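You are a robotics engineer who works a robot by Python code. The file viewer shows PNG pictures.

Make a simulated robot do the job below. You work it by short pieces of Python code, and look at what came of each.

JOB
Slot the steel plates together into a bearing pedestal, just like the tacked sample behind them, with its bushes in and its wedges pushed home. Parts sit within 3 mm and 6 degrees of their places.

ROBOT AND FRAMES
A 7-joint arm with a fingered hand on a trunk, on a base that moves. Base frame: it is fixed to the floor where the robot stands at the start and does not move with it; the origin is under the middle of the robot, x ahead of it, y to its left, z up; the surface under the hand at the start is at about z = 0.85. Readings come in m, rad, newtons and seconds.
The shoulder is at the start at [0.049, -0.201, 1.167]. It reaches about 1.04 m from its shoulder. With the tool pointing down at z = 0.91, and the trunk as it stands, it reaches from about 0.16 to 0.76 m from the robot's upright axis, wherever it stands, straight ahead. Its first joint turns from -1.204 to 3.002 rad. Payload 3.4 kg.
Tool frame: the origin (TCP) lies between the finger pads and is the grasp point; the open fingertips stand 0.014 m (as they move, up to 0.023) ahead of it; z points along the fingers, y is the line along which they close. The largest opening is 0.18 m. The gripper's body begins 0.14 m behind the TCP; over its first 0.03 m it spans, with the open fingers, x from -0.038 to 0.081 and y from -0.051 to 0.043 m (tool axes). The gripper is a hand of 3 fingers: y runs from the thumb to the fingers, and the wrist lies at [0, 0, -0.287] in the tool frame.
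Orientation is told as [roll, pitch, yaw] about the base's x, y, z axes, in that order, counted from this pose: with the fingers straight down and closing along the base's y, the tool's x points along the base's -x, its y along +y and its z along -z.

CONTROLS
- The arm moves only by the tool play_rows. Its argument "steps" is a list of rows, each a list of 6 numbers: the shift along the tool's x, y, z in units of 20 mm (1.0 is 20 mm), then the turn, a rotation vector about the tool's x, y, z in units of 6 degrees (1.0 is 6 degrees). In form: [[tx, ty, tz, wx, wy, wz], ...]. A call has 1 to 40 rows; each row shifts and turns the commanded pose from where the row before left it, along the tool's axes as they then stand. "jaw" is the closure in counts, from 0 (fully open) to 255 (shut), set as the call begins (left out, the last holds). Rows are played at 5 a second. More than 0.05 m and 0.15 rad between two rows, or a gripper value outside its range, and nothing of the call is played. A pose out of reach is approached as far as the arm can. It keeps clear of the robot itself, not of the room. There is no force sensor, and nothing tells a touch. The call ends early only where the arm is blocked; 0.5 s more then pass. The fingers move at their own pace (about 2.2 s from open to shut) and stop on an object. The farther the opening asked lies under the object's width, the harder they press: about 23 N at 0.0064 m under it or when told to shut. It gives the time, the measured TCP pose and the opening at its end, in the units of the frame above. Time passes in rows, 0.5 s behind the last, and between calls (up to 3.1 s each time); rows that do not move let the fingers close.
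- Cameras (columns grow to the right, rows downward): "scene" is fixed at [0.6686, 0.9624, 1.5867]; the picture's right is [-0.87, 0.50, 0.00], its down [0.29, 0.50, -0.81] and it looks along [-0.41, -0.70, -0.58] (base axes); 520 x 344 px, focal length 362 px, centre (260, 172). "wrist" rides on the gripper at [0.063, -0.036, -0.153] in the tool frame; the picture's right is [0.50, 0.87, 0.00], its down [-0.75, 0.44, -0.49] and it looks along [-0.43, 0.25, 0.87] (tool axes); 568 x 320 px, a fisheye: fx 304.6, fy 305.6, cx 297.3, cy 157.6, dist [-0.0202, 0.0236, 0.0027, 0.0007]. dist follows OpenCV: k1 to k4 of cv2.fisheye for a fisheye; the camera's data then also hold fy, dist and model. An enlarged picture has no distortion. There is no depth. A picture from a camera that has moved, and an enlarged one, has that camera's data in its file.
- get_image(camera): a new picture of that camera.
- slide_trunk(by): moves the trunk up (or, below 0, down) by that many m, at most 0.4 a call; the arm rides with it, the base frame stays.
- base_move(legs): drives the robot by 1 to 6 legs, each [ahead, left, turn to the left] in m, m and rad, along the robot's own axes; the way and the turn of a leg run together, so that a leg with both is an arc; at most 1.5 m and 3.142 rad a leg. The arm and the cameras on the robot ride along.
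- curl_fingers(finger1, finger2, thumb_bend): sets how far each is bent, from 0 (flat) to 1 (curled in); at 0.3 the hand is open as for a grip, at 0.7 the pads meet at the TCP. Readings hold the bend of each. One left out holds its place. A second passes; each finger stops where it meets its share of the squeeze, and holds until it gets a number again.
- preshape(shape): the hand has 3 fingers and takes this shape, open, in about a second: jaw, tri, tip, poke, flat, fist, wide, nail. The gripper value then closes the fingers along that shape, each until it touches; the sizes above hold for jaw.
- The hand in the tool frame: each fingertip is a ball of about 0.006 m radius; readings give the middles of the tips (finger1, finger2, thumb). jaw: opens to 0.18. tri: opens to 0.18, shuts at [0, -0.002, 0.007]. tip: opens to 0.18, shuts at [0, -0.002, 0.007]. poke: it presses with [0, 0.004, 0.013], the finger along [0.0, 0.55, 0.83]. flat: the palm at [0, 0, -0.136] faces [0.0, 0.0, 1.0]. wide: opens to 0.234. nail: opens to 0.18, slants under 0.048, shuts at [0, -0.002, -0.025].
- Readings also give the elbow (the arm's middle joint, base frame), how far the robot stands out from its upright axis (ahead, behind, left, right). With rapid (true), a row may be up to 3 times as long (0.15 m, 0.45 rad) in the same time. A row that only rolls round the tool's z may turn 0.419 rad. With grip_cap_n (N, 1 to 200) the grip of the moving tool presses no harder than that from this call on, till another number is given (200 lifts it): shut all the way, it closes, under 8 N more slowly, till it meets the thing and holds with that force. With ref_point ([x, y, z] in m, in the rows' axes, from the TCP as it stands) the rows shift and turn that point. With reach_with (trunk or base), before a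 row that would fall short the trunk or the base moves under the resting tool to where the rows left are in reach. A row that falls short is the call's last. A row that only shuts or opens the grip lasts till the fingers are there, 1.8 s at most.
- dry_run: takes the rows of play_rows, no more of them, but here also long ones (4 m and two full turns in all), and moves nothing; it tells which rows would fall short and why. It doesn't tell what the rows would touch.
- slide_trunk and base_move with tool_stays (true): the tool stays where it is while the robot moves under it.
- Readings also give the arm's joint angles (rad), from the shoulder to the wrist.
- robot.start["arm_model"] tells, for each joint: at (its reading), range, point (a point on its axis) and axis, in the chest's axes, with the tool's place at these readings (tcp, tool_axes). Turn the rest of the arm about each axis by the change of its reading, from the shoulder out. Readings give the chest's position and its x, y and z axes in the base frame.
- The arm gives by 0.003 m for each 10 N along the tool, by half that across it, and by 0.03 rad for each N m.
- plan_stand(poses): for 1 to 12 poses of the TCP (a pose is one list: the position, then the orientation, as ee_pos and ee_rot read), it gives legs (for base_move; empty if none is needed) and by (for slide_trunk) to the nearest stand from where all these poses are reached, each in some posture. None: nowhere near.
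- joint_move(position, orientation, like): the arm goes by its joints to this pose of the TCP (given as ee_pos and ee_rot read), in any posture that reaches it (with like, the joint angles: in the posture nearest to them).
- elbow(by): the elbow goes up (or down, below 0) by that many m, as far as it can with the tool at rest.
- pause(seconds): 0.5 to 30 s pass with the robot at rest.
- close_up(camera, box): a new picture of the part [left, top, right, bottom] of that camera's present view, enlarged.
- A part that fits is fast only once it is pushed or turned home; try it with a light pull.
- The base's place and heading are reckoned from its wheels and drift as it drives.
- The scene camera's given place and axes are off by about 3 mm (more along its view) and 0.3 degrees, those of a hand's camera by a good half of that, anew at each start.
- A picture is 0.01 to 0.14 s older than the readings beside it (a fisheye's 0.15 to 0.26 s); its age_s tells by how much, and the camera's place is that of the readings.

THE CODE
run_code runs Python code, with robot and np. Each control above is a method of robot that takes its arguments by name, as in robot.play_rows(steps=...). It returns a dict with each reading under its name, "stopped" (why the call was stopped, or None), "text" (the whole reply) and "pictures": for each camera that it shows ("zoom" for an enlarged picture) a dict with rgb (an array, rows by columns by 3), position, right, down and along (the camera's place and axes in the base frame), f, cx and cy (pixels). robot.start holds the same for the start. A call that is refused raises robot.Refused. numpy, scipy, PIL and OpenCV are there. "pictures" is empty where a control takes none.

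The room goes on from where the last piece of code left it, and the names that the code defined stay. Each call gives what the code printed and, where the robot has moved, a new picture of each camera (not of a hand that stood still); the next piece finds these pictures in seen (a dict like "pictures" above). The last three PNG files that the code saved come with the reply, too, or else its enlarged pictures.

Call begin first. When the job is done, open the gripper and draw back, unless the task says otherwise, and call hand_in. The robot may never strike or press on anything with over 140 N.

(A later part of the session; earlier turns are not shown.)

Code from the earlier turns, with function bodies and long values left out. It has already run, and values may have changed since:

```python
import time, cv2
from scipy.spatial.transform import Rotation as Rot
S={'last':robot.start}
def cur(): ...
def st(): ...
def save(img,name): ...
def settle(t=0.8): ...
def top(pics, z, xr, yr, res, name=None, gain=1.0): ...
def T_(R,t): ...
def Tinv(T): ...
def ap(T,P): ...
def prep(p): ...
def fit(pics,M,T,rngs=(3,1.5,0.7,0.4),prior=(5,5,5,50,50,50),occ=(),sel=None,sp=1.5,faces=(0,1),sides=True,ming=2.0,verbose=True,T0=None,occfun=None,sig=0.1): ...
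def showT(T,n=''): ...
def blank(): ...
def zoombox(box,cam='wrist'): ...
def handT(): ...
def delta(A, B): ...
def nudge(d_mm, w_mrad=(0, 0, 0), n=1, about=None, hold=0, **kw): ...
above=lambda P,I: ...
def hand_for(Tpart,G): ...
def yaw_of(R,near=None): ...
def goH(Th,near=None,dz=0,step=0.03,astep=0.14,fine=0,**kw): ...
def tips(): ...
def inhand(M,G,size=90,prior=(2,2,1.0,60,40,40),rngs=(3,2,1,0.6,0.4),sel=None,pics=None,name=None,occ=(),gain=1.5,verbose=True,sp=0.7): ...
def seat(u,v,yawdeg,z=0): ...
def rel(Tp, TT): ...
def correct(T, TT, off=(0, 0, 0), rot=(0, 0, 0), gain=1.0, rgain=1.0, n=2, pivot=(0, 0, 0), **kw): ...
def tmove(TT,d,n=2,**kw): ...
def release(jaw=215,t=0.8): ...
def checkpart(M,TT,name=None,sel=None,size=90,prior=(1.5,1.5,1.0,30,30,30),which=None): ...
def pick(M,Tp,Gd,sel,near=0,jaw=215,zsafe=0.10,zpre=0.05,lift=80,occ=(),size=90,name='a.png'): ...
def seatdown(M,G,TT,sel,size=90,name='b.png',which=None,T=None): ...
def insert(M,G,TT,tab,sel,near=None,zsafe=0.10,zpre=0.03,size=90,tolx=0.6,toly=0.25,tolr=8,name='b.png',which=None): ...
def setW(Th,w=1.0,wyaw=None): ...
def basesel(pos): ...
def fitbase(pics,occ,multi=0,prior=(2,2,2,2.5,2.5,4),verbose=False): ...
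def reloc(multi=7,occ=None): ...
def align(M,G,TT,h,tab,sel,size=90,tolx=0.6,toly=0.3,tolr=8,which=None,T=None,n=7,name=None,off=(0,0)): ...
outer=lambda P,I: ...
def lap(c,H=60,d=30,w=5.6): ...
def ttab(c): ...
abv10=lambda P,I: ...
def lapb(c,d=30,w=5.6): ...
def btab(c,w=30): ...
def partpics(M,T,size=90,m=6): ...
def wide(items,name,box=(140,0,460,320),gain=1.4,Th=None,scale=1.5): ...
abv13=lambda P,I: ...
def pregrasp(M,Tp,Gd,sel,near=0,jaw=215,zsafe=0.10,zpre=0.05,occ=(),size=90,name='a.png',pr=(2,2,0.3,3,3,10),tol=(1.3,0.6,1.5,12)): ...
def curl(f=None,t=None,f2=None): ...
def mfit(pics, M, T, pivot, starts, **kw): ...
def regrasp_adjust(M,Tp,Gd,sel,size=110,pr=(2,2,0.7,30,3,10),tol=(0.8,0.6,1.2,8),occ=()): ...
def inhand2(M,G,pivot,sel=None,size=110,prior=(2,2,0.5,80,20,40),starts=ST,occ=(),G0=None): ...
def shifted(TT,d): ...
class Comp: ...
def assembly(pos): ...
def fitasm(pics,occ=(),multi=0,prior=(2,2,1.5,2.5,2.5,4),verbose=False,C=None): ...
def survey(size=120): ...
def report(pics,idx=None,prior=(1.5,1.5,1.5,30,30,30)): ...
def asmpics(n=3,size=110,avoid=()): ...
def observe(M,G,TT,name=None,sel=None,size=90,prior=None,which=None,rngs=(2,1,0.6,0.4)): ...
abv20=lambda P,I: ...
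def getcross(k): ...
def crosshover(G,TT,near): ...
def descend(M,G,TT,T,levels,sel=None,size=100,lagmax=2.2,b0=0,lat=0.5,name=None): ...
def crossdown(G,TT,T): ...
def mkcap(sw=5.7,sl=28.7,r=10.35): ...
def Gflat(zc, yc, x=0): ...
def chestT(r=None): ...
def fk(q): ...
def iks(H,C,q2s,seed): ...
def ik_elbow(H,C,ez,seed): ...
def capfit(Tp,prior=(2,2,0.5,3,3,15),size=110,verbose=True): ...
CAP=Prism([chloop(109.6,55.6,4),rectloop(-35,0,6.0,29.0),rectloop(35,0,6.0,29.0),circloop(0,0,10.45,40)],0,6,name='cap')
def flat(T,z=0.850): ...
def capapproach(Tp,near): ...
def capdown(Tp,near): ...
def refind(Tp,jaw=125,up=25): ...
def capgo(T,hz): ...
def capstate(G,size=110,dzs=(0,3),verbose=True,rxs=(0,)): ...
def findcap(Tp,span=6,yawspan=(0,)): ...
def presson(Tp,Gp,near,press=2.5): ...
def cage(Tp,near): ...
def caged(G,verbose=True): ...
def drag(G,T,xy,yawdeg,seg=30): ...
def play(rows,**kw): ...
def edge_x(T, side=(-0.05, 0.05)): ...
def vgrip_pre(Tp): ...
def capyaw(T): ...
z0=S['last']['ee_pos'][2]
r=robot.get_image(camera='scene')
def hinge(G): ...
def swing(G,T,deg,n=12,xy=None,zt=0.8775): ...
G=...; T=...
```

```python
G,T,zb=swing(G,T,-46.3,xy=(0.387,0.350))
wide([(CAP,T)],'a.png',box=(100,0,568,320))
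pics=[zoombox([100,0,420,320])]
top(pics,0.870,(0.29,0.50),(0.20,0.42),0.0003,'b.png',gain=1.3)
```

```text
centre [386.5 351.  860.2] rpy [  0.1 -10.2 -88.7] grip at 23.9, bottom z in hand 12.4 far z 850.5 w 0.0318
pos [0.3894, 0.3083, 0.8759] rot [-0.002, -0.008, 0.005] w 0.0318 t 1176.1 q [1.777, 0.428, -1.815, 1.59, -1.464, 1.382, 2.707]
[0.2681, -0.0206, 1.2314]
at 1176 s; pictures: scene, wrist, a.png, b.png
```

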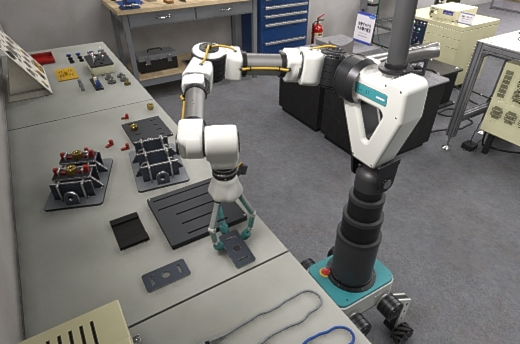

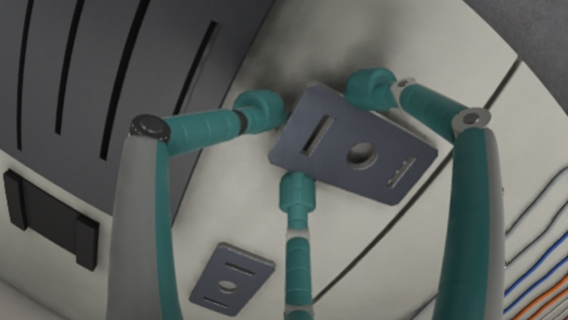

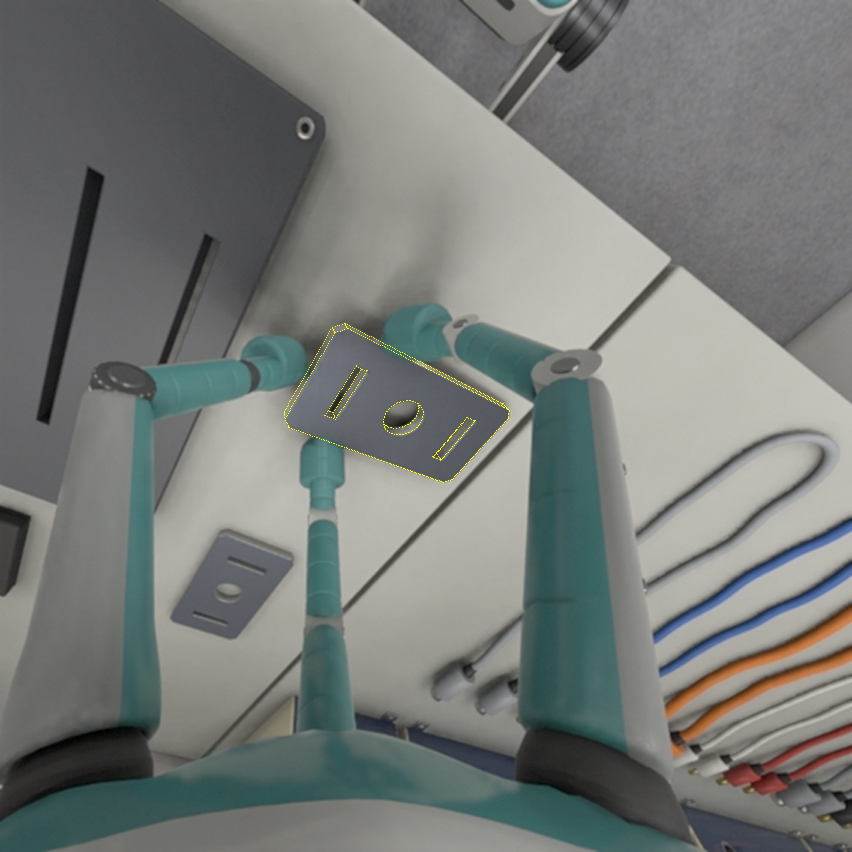

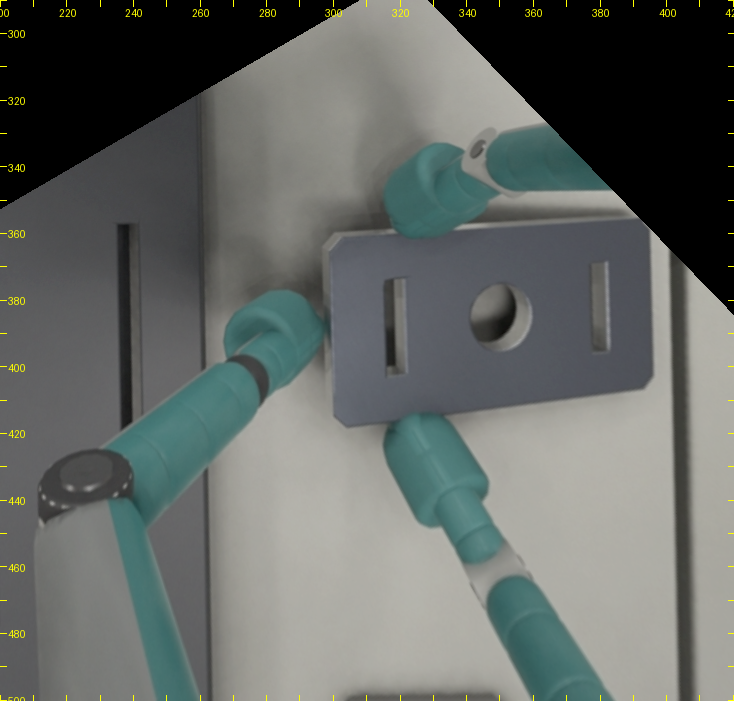

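```python
def tiltfar(G,T,deg,n=4):
    ax=T[:3,1].copy(); ax[2]=0; ax/=np.linalg.norm(ax)
    far=ap(T,[-0.055,0,0]); 
    nudge([0,0,0],-ax*np.radians(deg)*1000,n=n,about=far); settle(0.6)
    G,T,zb=hinge(G)
    Th=handT(); tp=ap(Th,np.array(S['last']['fingertips'])); print('tips world',np.round(tp*1000,1).tolist(),'end',np.round(ap(T,[0.055,0,0])*1000,1))
    return G,T,zb
G,T,zb=tiltfar(G,T,2.7)
if zb<13.3: G,T,zb=tiltfar(G,T,2.7)
st(); wide([(CAP,T)],'a.png',box=(100,0,568,320))
```

```text
centre [387.7 351.7 863.1] rpy [  0.1 -13.4 -89.1] grip at 23.8, bottom z in hand 12.3 far z 850.4 w 0.0318
tips world [[357.6, 326.0, 873.1], [420.7, 325.1, 873.1], [390.8, 292.2, 875.8]] end [388.6 298.2 875.9]
centre [387.  352.2 865.2] rpy [  0.  -15.7 -89. ] grip at 23.9, bottom z in hand 12.4 far z 850.3 w 0.0318
tips world [[356.9, 326.8, 876.2], [420.0, 326.1, 876.4], [390.1, 293.3, 880.6]] end [387.9 299.2 880.1]
pos [0.3901, 0.311, 0.8857] rot [-0.094, -0.011, 0.007] w 0.0318 t 1179.5 q [1.808, 0.354, -1.831, 1.552, -1.463, 1.456, 2.737]
at 1179 s; pictures: scene, wrist, a.png
```

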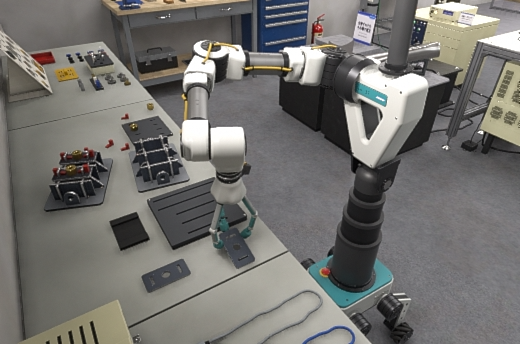

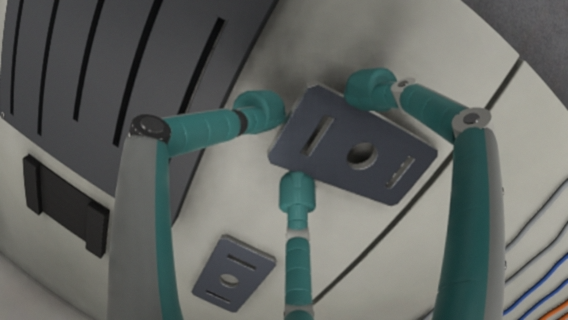

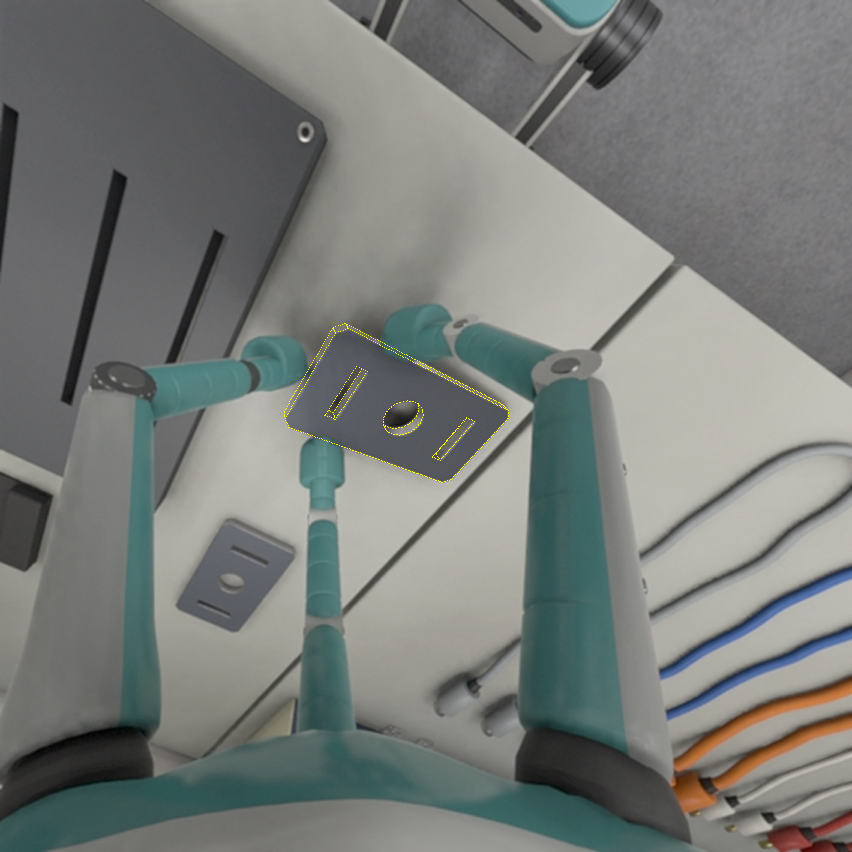

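```python
for dy in (-28,-29):
    nudge([0,dy,0.5 if dy==-28 else 0],n=8); settle(0.6); G,T,zb=hinge(G)
    Th=handT(); tp=ap(Th,np.array(S['last']['fingertips'])); print('tips world',np.round(tp*1000,1).tolist(),'end',np.round(ap(T,[0.055,0,0])*1000,1))
    if zb>13.5: break
st(); wide([(CAP,T)],'a.png',box=(100,0,568,320))
```

```text
centre [386.6 324.1 865.4] rpy [  0.  -15.9 -89.5] grip at 24.1, bottom z in hand 12.1 far z 850.3 w 0.0319
tips world [[356.4, 298.5, 876.3], [419.5, 297.8, 876.5], [389.6, 265.0, 880.6]] end [387.1 271.2 880.5]
centre [388.3 296.6 866.5] rpy [  0.1 -16.5 -89.7] grip at 24.0, bottom z in hand 12.4 far z 850.9 w 0.0319
tips world [[357.9, 271.2, 877.8], [421.0, 271.1, 878.8], [391.1, 237.6, 882.1]] end [388.6 243.9 882. ]
pos [0.3908, 0.2555, 0.8871] rot [-0.094, -0.011, 0.007] w 0.0319 t 1185.0 q [1.824, 0.487, -1.857, 1.63, -1.477, 1.443, 2.681]
at 1185 s; pictures: scene, wrist, a.png
```

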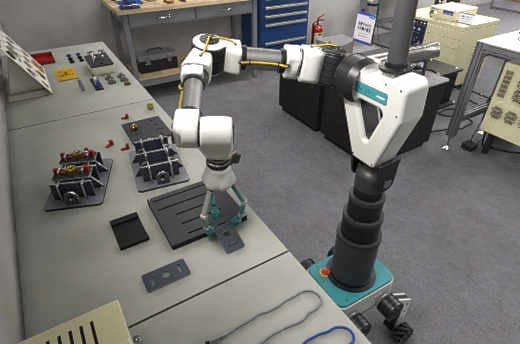

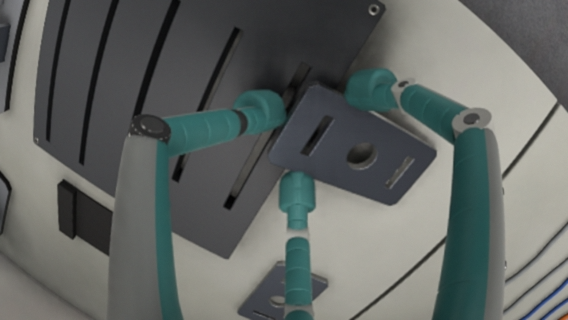

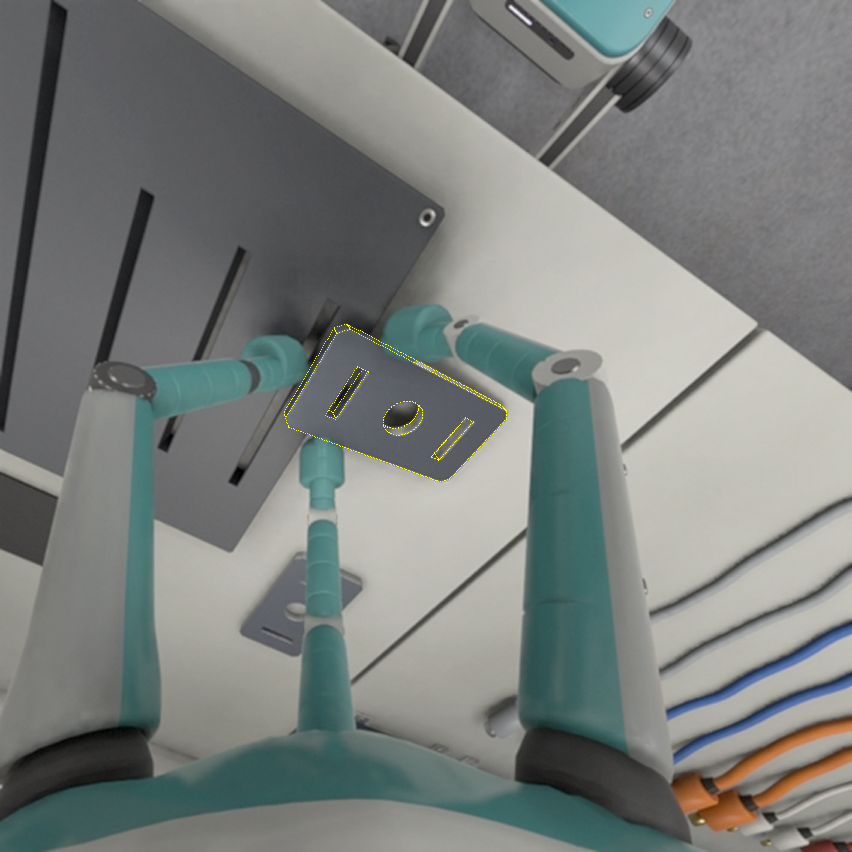

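```python
def tw():
    Th=handT(); tp=ap(Th,np.array(S['last']['fingertips'])); print('tips world',np.round(tp*1000,1).tolist(),'end',np.round(ap(S['capT'],[0.055,0,0])*1000,1)); return tp
nudge([0,-3.5,-2.5],n=3); settle(0.6); G,T,zb=hinge(G); tw()
nudge([0,0,-2.0],n=3); settle(0.6); G,T,zb=hinge(G); tw(); blank()
```

```text
centre [387.8 291.7 864.7] rpy [  0.1 -14.6 -90. ] grip at 24.2, bottom z in hand 12.2 far z 850.9 w 0.0319
tips world [[357.3, 265.9, 875.2], [420.4, 265.6, 876.2], [390.4, 232.3, 879.6]] end [387.8 238.4 878.5]
centre [387.2 291.7 863.2] rpy [  0.1 -13.7 -89.3] grip at 24.2, bottom z in hand 12.0 far z 850.2 w 0.0319
tips world [[357.1, 265.7, 873.1], [420.0, 264.8, 873.4], [390.4, 232.2, 877.5]] end [387.9 238.3 876.2]
at 1188 s; pictures: scene, wrist, blank.png
```

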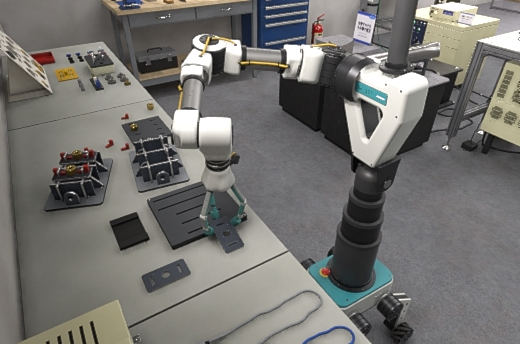

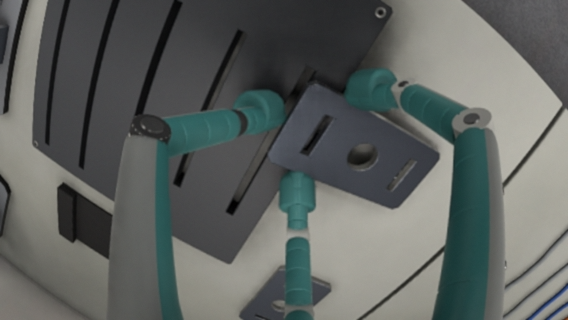

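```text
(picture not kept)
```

```python
curl(0.52,0.60); settle(0.6)
G=capstate(G,dzs=(-2,0,2)); T=S['capT']; showT(T); wide([(CAP,T)],'a.png',box=(100,0,568,320))
```

```text
curl 0.52 0.6 [0.52, 0.52, 0.6] None w 0.0518 tips [[41.1, 22.4, 8.0], [-40.9, 23.0, 7.9], [0.5, -29.4, 7.1]]
cap in hand [ 2.3 44.9 17.5] [  0.2 -12.  -89.3] wz 862.1 459 / 530 tcp 0.8833 w 0.0518 tips [[41.1, 22.4, 8.0], [-40.9, 23.0, 7.9], [0.5, -29.4, 7.1]]
 t [387.41 293.34 862.08] rpy deg [  0.2  -12.04 -89.31]
at 1190 s; pictures: scene, wrist, a.png
```

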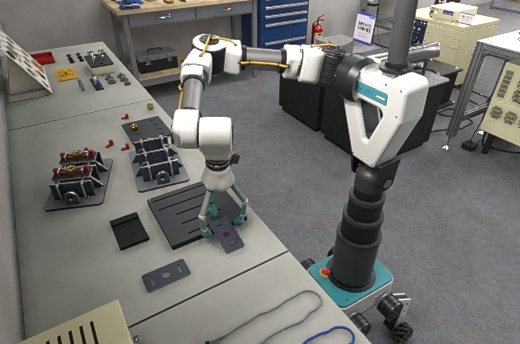

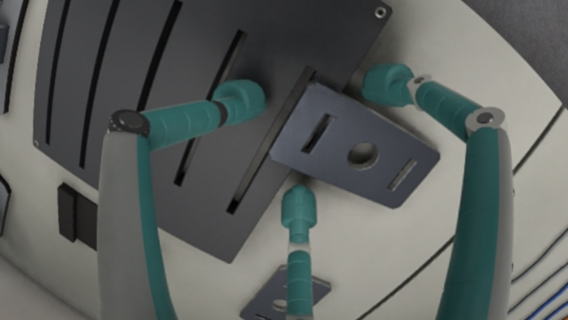

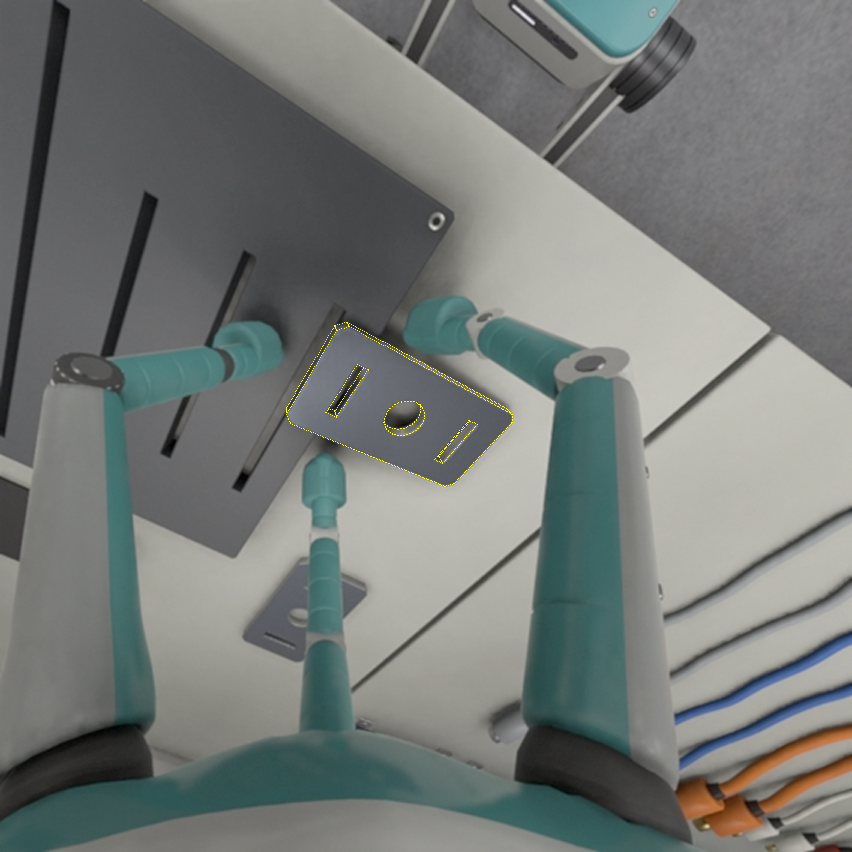

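```python
a=np.radians(1.2)
xa=np.array([0,-np.cos(a),np.sin(a)]); ya=np.array([-1.,0,0]); za=np.cross(xa,ya)
G2=T_(np.c_[xa,ya,za],[0.0005,0.0158,0.0093]); print(za)
curl(0.52,0.49)
def toG(T,G2,up=0,gain=1.0,n=4):
    Th=handT(); D=hand_for(T,G2); d=delta(Th,D); d[2]+=up
    nudge(d[:3]*gain,d[3:]*(1 if np.abs(d[3:]).max()>8 else 0),n=max(n,int(np.linalg.norm(d[:3])/6))); settle(0.6)
    pics=partpics(CAP,T,110); T,inf=fit(pics,CAP,T,prior=(2,2,2,20,20,20),rngs=(2.5,1.2,0.6,0.4),sp=1.0,verbose=False)
    G=Tinv(pics[0]['Th'])@T; S['capT']=T; print('G',np.round(G[:3,3]*1000,1),np.round(rel(G,G2)[3:]),inf['n'],'/',inf['nv'],end=' '); showT(T); tw()
    return G,T
G,T=toG(T,G2,5); G,T=toG(T,G2,1.5); st()
wide([(CAP,T)],'a.png',box=(100,0,568,320))
```

```text
[-0.     -0.0209 -0.9998]
curl 0.52 0.49 [0.52, 0.52, 0.49] None w 0.0724 tips [[41.1, 22.4, 8.0], [-40.9, 23.0, 7.9], [0.0, -54.3, 8.0]]
G [ 0.4 16.2 14.6] [ 3.  7. -2.] 539 / 724  t [387.73 293.24 860.48] rpy deg [  0.28 -11.81 -89.19]
tips world [[346.9, 300.2, 865.4], [428.9, 302.1, 865.5], [389.3, 226.2, 883.3]] end [388.5 239.4 871.7]
G [-0.3 17.1 10.1] [ 4.  9. -2.] 585 / 724  t [387.68 293.6  861.29] rpy deg [  0.3  -11.65 -89.23]
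tips world [[346.2, 298.6, 862.1], [428.2, 300.5, 862.1], [388.4, 224.6, 879.8]] end [388.4 239.7 872.4]
pos [0.3887, 0.2803, 0.8755] rot [-0.234, 0.0, 0.018] w 0.0724 t 1195.6 q [1.815, 0.318, -1.894, 1.527, -1.491, 1.529, 2.73]
at 1196 s; pictures: scene, wrist, a.png
```

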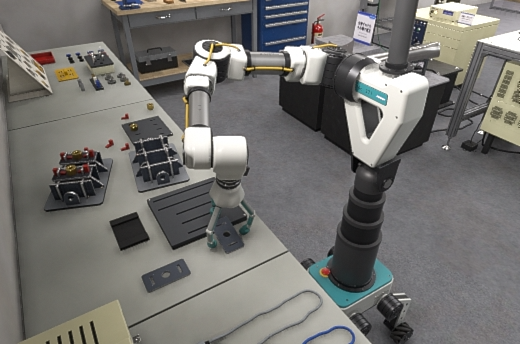

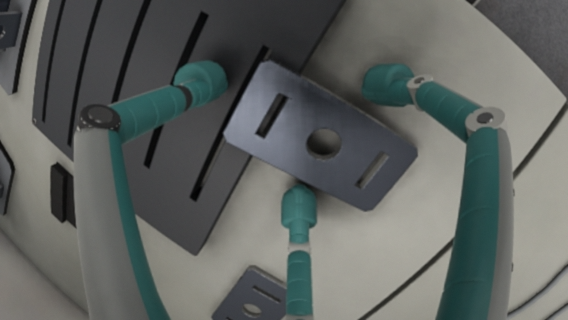

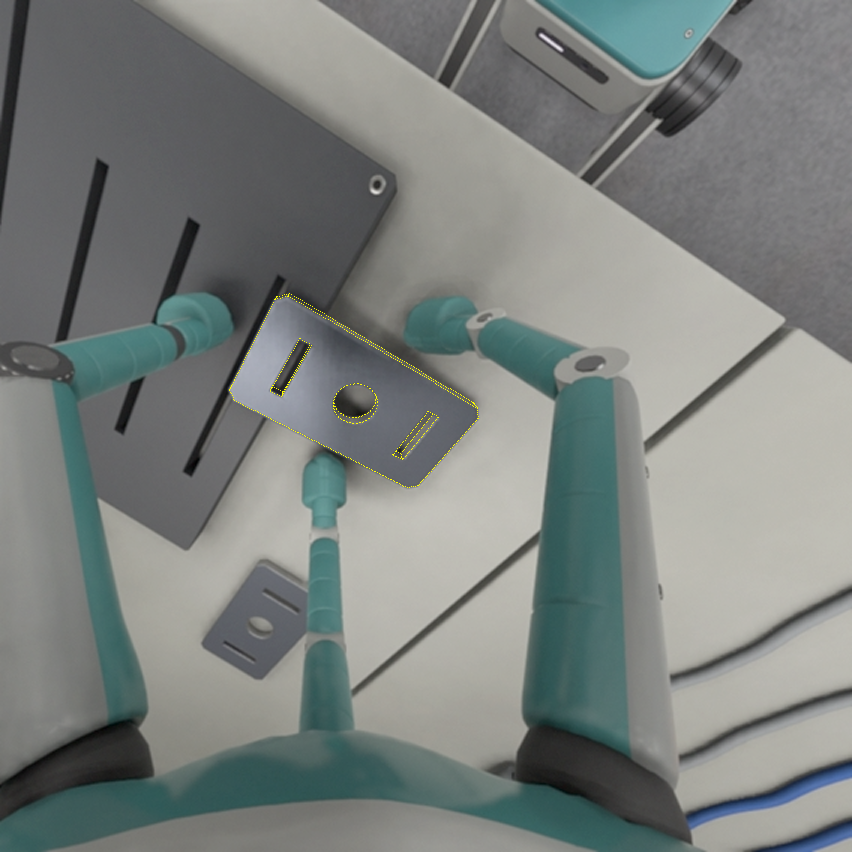

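```python
nudge([0,1.0,-0.8],n=2); settle(0.5)
curl(0.548,0.515); G=capstate(G,dzs=(-1,1))
curl(0.605,0.562); G=capstate(G,dzs=(-1,1)); T=S['capT']; tw(); print(S['last']['text'][-600:])
wide([(CAP,T)],'a.png',box=(100,0,568,320))
```

```text
curl 0.548 0.515 [0.54, 0.54, 0.51] None w 0.0646 tips [[37.3, 21.1, 8.1], [-36.6, 21.9, 7.1], [-0.2, -48.8, 8.6]]
cap in hand [ 0.1 16.  10. ] [  0.3 -11.4 -89.2] wz 861.0 405 / 507 tcp 0.8736 w 0.0646 tips [[37.3, 21.1, 8.1], [-36.6, 21.9, 7.1], [-0.2, -48.8, 8.6]]
curl 0.605 0.562 [0.57, 0.56, 0.57] None w 0.0446 tips [[32.2, 16.9, 7.5], [-32.2, 18.2, 10.0], [0.0, -33.2, 5.7]]
cap in hand [ 0.1 16.8  8.3] [  0.3  -9.6 -89. ] wz 862.2 155 / 526 tcp 0.8733 w 0.0446 tips [[32.2, 16.9, 7.5], [-32.2, 18.2, 10.0], [0.0, -33.2, 5.7]]
tips world [[355.7, 294.1, 862.9], [420.0, 295.8, 860.2], [388.6, 246.2, 876.1]] end [388.7 240.1 871.4]
clock: 1199.5
ee_pos: [0.3883, 0.28, 0.8733]
ee_rot: [-0.231, 0.0, 0.02]
grip_width: 0.0446
shape: fingers
bend: [0.57, 0.56, 0.57]
fingertips: [[0.0322, 0.0169, 0.0075], [-0.0322, 0.0182, 0.01], [0.0, -0.0332, 0.0057]]
joint angles: [1.813, 0.316, -1.892, 1.524, -1.491, 1.527, 2.73]
elbow: [0.2765, 0.0203, 1.2477]
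trunk travel left (down, up): [-0.299, 0.244]
robot x, y, heading: [-0.1371, 0.3109, 0.004]
stands out: [0.632, 0.275, 0.243, 0.373]
chest position: [-0.109, 0.3069, 1.1926]
chest axes: [[0.9971, 0.0032, -0.076], [-0.003, 1.0, 0.0027], [0.076, -0.0025, 0.9971]]
at 1200 s; pictures: scene, wrist, a.png
```

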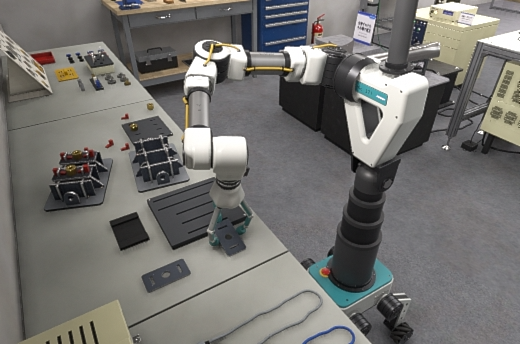

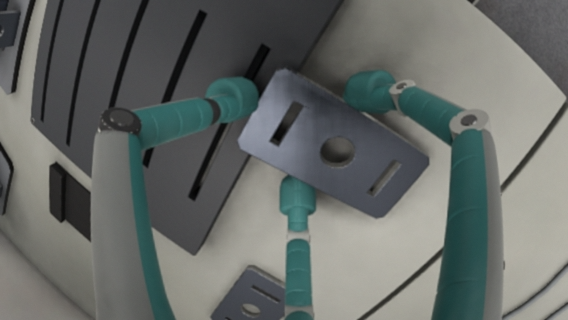

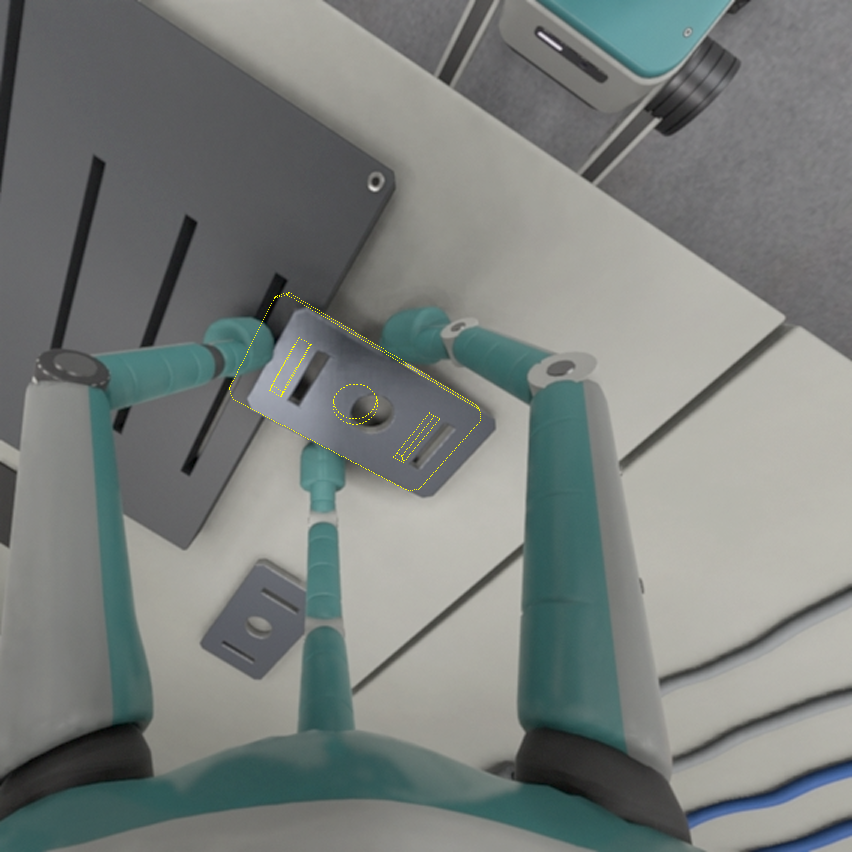

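```python
def capsearch(G,dys=(-4,0,4,8),verbose=True):
    pics=partpics(CAP,S['W']@T_(cur()[1],cur()[0])@G,120); Th=pics[0]['Th']; best=None
    for dy in dys:
        T,inf=fit(pics,CAP,Th@T_(np.eye(3),[0,dy/1000,0])@G,prior=(4,4,4,80,80,40),rngs=(2.5,1.5,1,0.6,0.4),sp=1.5,verbose=False)
        if best is None or inf['n']>best[1]['n']: best=(T,inf)
    T,inf=best; G=Tinv(Th)@T; S['capT']=T
    if verbose: print('cap in hand',np.round(G[:3,3]*1000,1),np.round(rel(G,G2)[3:]),np.round(Rot.from_matrix(T[:3,:3]).as_euler('xyz',degrees=True),1),'wz %.1f'%(T[2,3]*1000),'far z %.1f'%(ap(T,[-0.055,0,0])[2]*1000),inf['n'],'/',inf['nv'],end=' '); tips()
    return G,T
G=G2.copy(); G[1,3]=0.025
G,T=capsearch(G,(-3,0,3))
nudge([0,0,2.5],n=3); settle(0.6); G,T=capsearch(G,(0,))
nudge([0,0,2.5],n=3); settle(0.6); G,T=capsearch(G,(0,))
wide([(CAP,T)],'a.png',box=(100,0,568,320))
```

```text
cap in hand [ 0.1 26.3  8. ] [ 1. 28. -1.] [  0.1 -10.4 -89.2] wz 860.3 far z 850.3 391 / 535 w 0.0446 tips [[32.2, 16.9, 7.5], [-32.2, 18.2, 10.0], [0.0, -33.2, 5.7]]
cap in hand [ 0.  26.9  9.1] [ 3.  2. -1.] [  0.2 -11.9 -89.1] wz 861.8 far z 850.4 368 / 533 w 0.0441 tips [[32.2, 16.9, 7.5], [-32.2, 18.2, 10.0], [0.0, -33.2, 5.7]]
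cap in hand [-0.  25.2 10.3] [  6. -30.   2.] [  0.3 -13.9 -89.1] wz 862.2 far z 849.0 371 / 533 w 0.053 tips [[32.3, 16.1, 8.1], [-32.0, 15.9, 8.9], [-0.3, -44.0, 8.8]]
at 1203 s; pictures: scene, wrist, a.png
```

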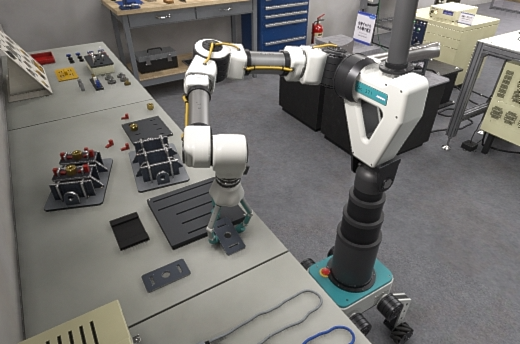

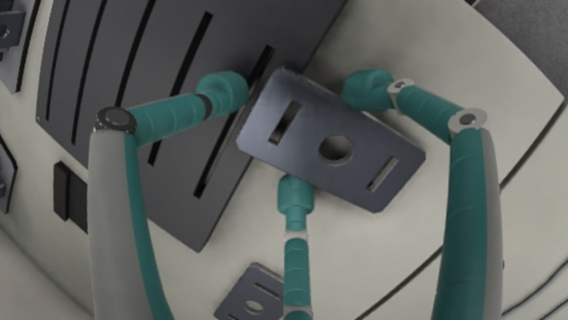

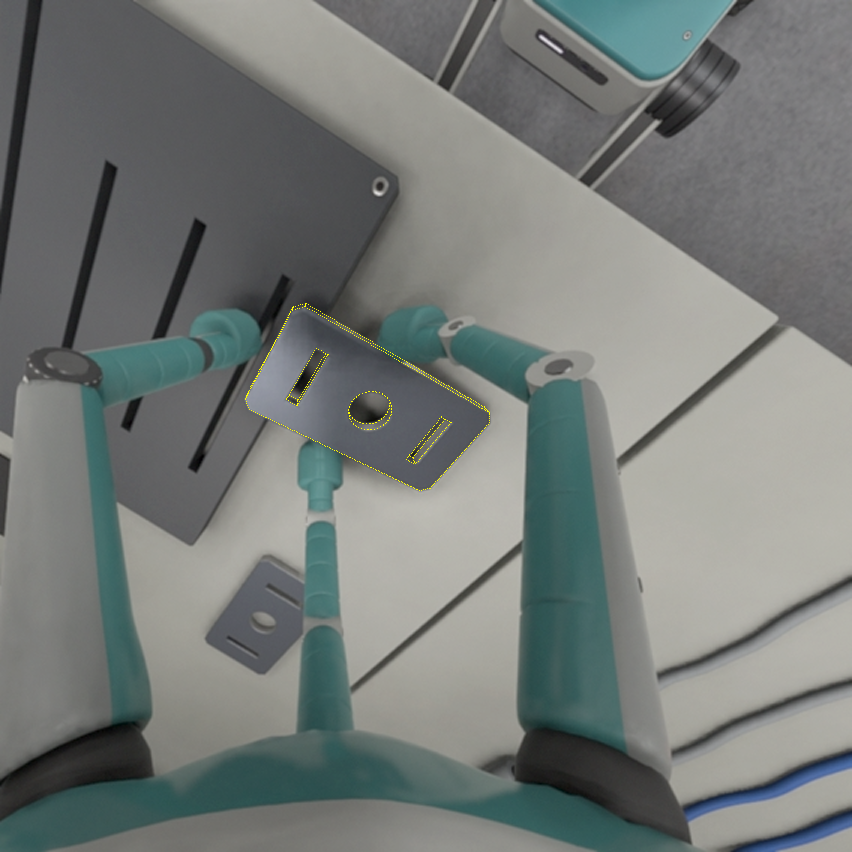

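```python
for i in range(3):
    settle(0.7); print(S['last']['bend'],end=' '); tips()
nudge([0,0,-2.5],n=2); settle(0.6); G,T=capsearch(G,(0,))
curl(t=0.57); G,T=capsearch(G,(0,2))
for i in range(3):
    settle(0.7); print(S['last']['bend'],end=' '); tips()
blank()
```

```text
[0.57, 0.57, 0.56] w 0.0483 tips [[32.3, 16.1, 8.1], [-32.0, 15.9, 8.9], [-0.5, -39.1, 7.4]]
[0.57, 0.57, 0.56] w 0.0483 tips [[32.3, 16.1, 8.1], [-32.0, 15.9, 8.9], [-0.5, -39.1, 7.4]]
[0.57, 0.57, 0.56] w 0.0483 tips [[32.3, 16.1, 8.1], [-32.0, 15.9, 8.9], [-0.5, -39.1, 7.4]]
cap in hand [ 0.  25.4 10. ] [ 7. -1.  6.] [  0.3 -12.3 -88.8] wz 861.3 far z 849.6 383 / 534 w 0.0483 tips [[32.3, 16.1, 8.1], [-32.0, 15.9, 8.9], [-0.5, -39.1, 7.4]]
curl None 0.57 [0.57, 0.57, 0.56] None w 0.0476 tips [[32.3, 16.1, 8.1], [-32.0, 15.9, 8.9], [0.3, -38.6, 6.9]]
cap in hand [ 0.  25.4 10. ] [ 7. -1.  5.] [  0.3 -12.3 -88.8] wz 861.3 far z 849.6 385 / 534 w 0.0476 tips [[32.3, 16.1, 8.1], [-32.0, 15.9, 8.9], [0.3, -38.6, 6.9]]
[0.57, 0.57, 0.56] w 0.0476 tips [[32.3, 16.1, 8.1], [-32.0, 15.9, 8.9], [0.3, -38.6, 6.9]]
[0.57, 0.57, 0.56] w 0.0476 tips [[32.3, 16.1, 8.1], [-32.0, 15.9, 8.9], [0.3, -38.6, 6.9]]
[0.57, 0.57, 0.56] w 0.0476 tips [[32.3, 16.1, 8.1], [-32.0, 15.9, 8.9], [0.3, -38.6, 6.9]]
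at 1210 s; pictures: scene, wrist, blank.png
```

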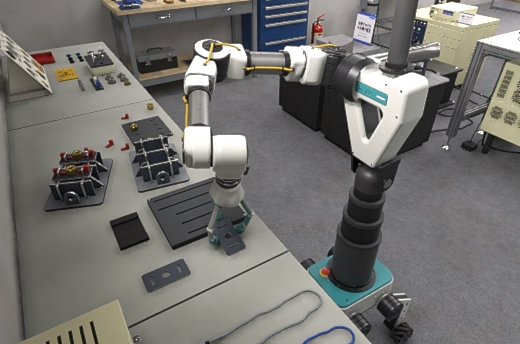

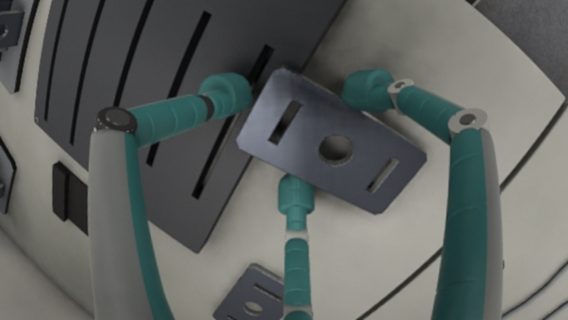

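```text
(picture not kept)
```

```python
def pitch(deg,n=4):
    Th=handT(); tp=np.array(S['last']['fingertips']); piv=ap(Th,tp[:2].mean(0))
    nudge([0,0,0],-Th[:3,0]*np.radians(deg)*1000*PS,n=n,about=piv); settle(0.6)
Th=handT(); print(Th[:3,0])
# sign: thumb (tool -y) must go up (tool -z): rotation about tool +x by +angle takes -y to -z
PS=-1
def capsee(T,verbose=True):
    pics=partpics(CAP,T,120); T,inf=fit(pics,CAP,T,prior=(3,3,3,40,40,40),rngs=(2.5,1.5,1,0.6,0.4),sp=1.2,verbose=False)
    G=Tinv(pics[0]['Th'])@T; S['capT']=T; capinfo(G,T,inf); return G,T
def capinfo(G,T,inf=None):
    tp=ap(Tinv(G),np.array(S['last']['fingertips']))*1000
    print('cap',np.round(T[:3,3]*1000,1),np.round(Rot.from_matrix(T[:3,:3]).as_euler('xyz',degrees=True),1),'far z %.1f'%(ap(T,[-0.055,0,0])[2]*1000),'tips in cap',np.round(tp,1).tolist(),'' if inf is None else '%d/%d'%(inf['n'],inf['nv']))
curl(t=0.54)
pitch(8); G,T=capsee(T); st()
pitch(8); G,T=capsee(T); st()
wide([(CAP,T)],'a.png',box=(100,0,568,320))
```

```text
[-0.9999 -0.0155  0.    ]
curl None 0.54 [0.57, 0.57, 0.54] None w 0.0518 tips [[32.3, 16.1, 8.1], [-32.0, 15.9, 8.9], [0.5, -43.4, 6.8]]
cap [388.4 302.7 860.5] [  0.3 -11.9 -89.5] far z 849.2 tips in cap [[9.5, -32.3, 2.1], [9.7, 32.0, 1.3], [67.9, -0.4, 13.4]] 459/643
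pos [0.3886, 0.2823, 0.8774] rot [-0.377, -0.003, 0.014] w 0.0522 t 1213.6 q [1.829, 0.204, -1.932, 1.452, -1.494, 1.627, 2.759]
cap [387.  301.7 861.4] [ -0.4 -12.2 -89.4] far z 849.7 tips in cap [[9.3, -32.2, 1.4], [9.9, 32.1, 1.4], [65.8, -0.6, 20.5]] 455/620
pos [0.3882, 0.284, 0.8807] rot [-0.514, 0.0, 0.013] w 0.0522 t 1215.5 q [1.829, 0.096, -1.974, 1.365, -1.496, 1.719, 2.765]
at 1216 s; pictures: scene, wrist, a.png
```

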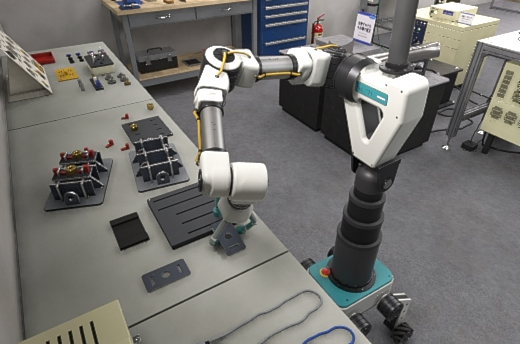

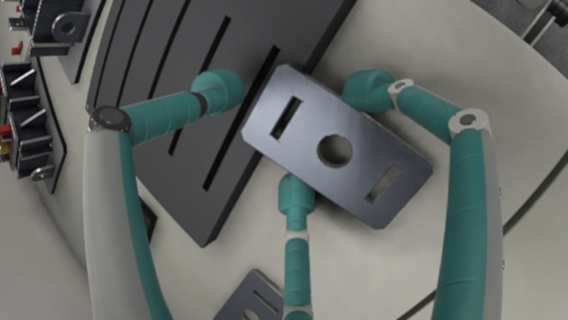

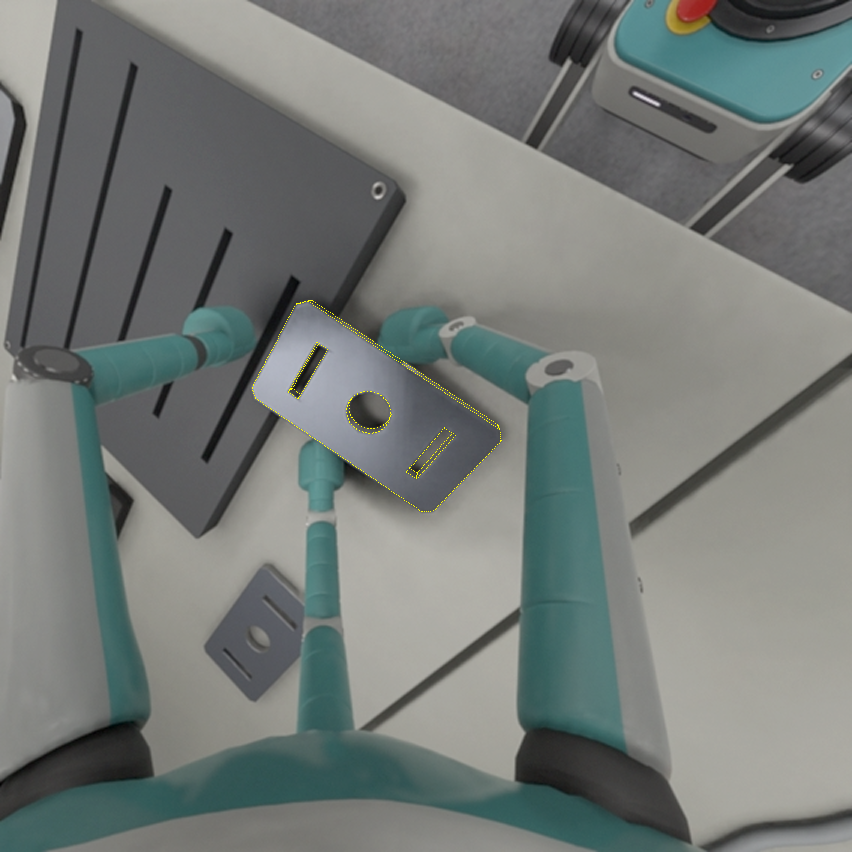

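```python
curl(t=0.612); G,T=capsee(T)
for i in range(4):
    nudge([0,0,2],n=2); settle(0.6); G,T=capsee(T_(np.eye(3),[0,0,0.0015])@T)
wide([(CAP,T)],'a.png',box=(100,0,568,320))
```

```text
curl None 0.612 [0.57, 0.57, 0.61] None w 0.0385 tips [[32.3, 16.1, 8.1], [-32.0, 15.7, 8.8], [0.3, -26.8, 6.7]]
cap [387.  301.7 861.5] [ -0.6 -12.  -89.3] far z 850.1 tips in cap [[9.2, -32.1, 1.2], [9.9, 32.2, 1.4], [49.8, -0.4, 15.8]] 453/619
cap [387.6 301.9 863. ] [ -0.5 -13.1 -89.3] far z 850.5 tips in cap [[9.2, -32.1, 1.3], [8.6, 32.7, 1.1], [50.1, -0.4, 15.0]] 468/620
cap [388.3 301.2 863.5] [ -0.4 -14.3 -89.2] far z 849.9 tips in cap [[9.2, -32.2, 1.5], [8.6, 32.6, 1.2], [50.4, -0.4, 14.3]] 460/620
cap [387.6 302.3 866.1] [ -0.3 -16.2 -89.3] far z 850.8 tips in cap [[9.4, -31.2, 1.0], [8.6, 32.7, 1.5], [50.8, -0.3, 13.3]] 462/621
cap [386.2 302.5 868.9] [ -0.3 -16.3 -89.4] far z 853.4 tips in cap [[9.4, -31.2, 1.1], [8.6, 32.7, 1.5], [50.9, -0.2, 13.2]] 465/622
at 1222 s; pictures: scene, wrist, a.png
```

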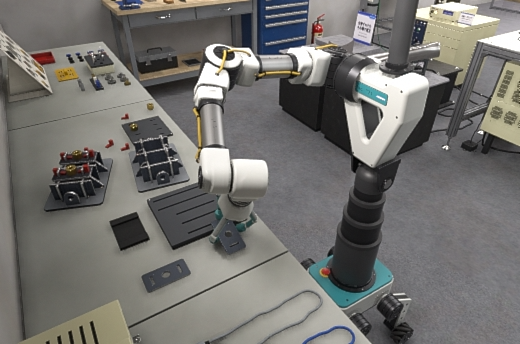

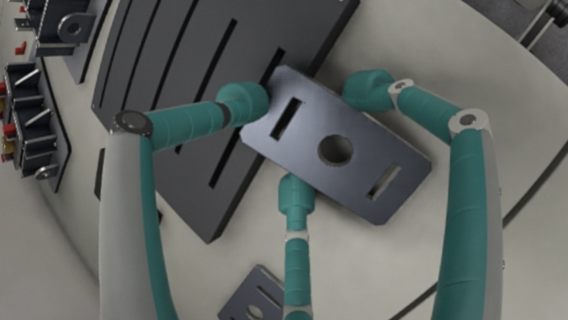

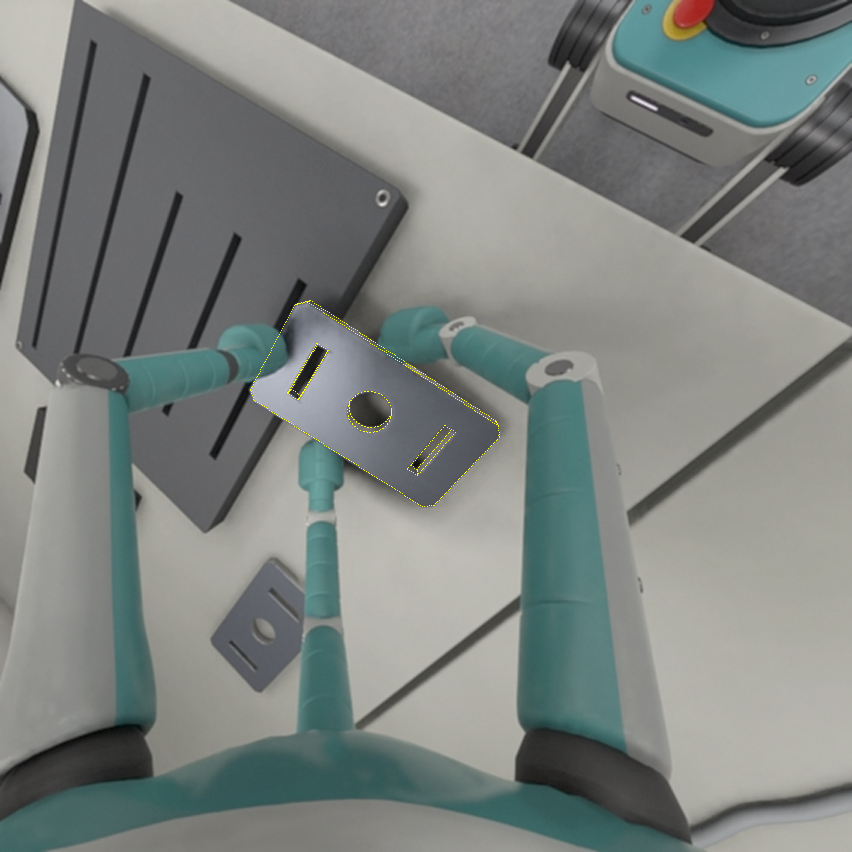

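```python
def capG(G,verbose=True):
    Tp=S['W']@T_(cur()[1],cur()[0])@G
    pics=partpics(CAP,Tp,120); Th=pics[0]['Th']; T,inf=fit(pics,CAP,Th@G,prior=(2,2,2,40,40,30),rngs=(2.5,1.5,1,0.6,0.4),sp=1.2,verbose=False)
    G=Tinv(Th)@T; S['capT']=T
    if verbose: capinfo(G,T,inf)
    if inf['n']<0.4*inf['nv']: raise RuntimeError('cap fit poor')
    return G,T
nudge([0,15,8],n=4); settle(0.5); G,T=capG(G)
d=delta(T,flat(T,T[2,3])); nudge([0,15,0],d[3:],n=8,about=T[:3,3]); settle(0.6); G,T=capG(G); st()
for i in range(2):
    settle(10); G,T=capG(G)
wide([(CAP,T)],'a.png',box=(100,0,568,320))
```

```text
cap [387.2 316.5 877.3] [ -0.1 -15.7 -89.2] far z 862.3 tips in cap [[9.0, -31.2, 0.8], [8.2, 32.7, 1.0], [50.3, -0.2, 13.3]] 452/621
cap [388.4 332.5 878.6] [  0.3  -0.1 -89.2] far z 878.5 tips in cap [[8.9, -31.2, 1.1], [8.2, 32.7, 1.2], [50.3, -0.3, 13.5]] 449/620
pos [0.3895, 0.3101, 0.8926] rot [-0.242, -0.007, 0.013] w 0.0386 t 1227.1 q [1.824, 0.246, -1.862, 1.477, -1.471, 1.567, 2.756]
cap [388.4 332.5 878.6] [  0.2  -0.1 -89.2] far z 878.5 tips in cap [[8.9, -31.2, 1.1], [8.2, 32.7, 1.3], [50.3, -0.3, 13.5]] 455/621
cap [388.4 332.4 878.5] [  0.2  -0.2 -89.2] far z 878.4 tips in cap [[8.9, -31.2, 1.1], [8.2, 32.7, 1.3], [50.3, -0.3, 13.5]] 455/621
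at 1247 s; pictures: scene, wrist, a.png
```

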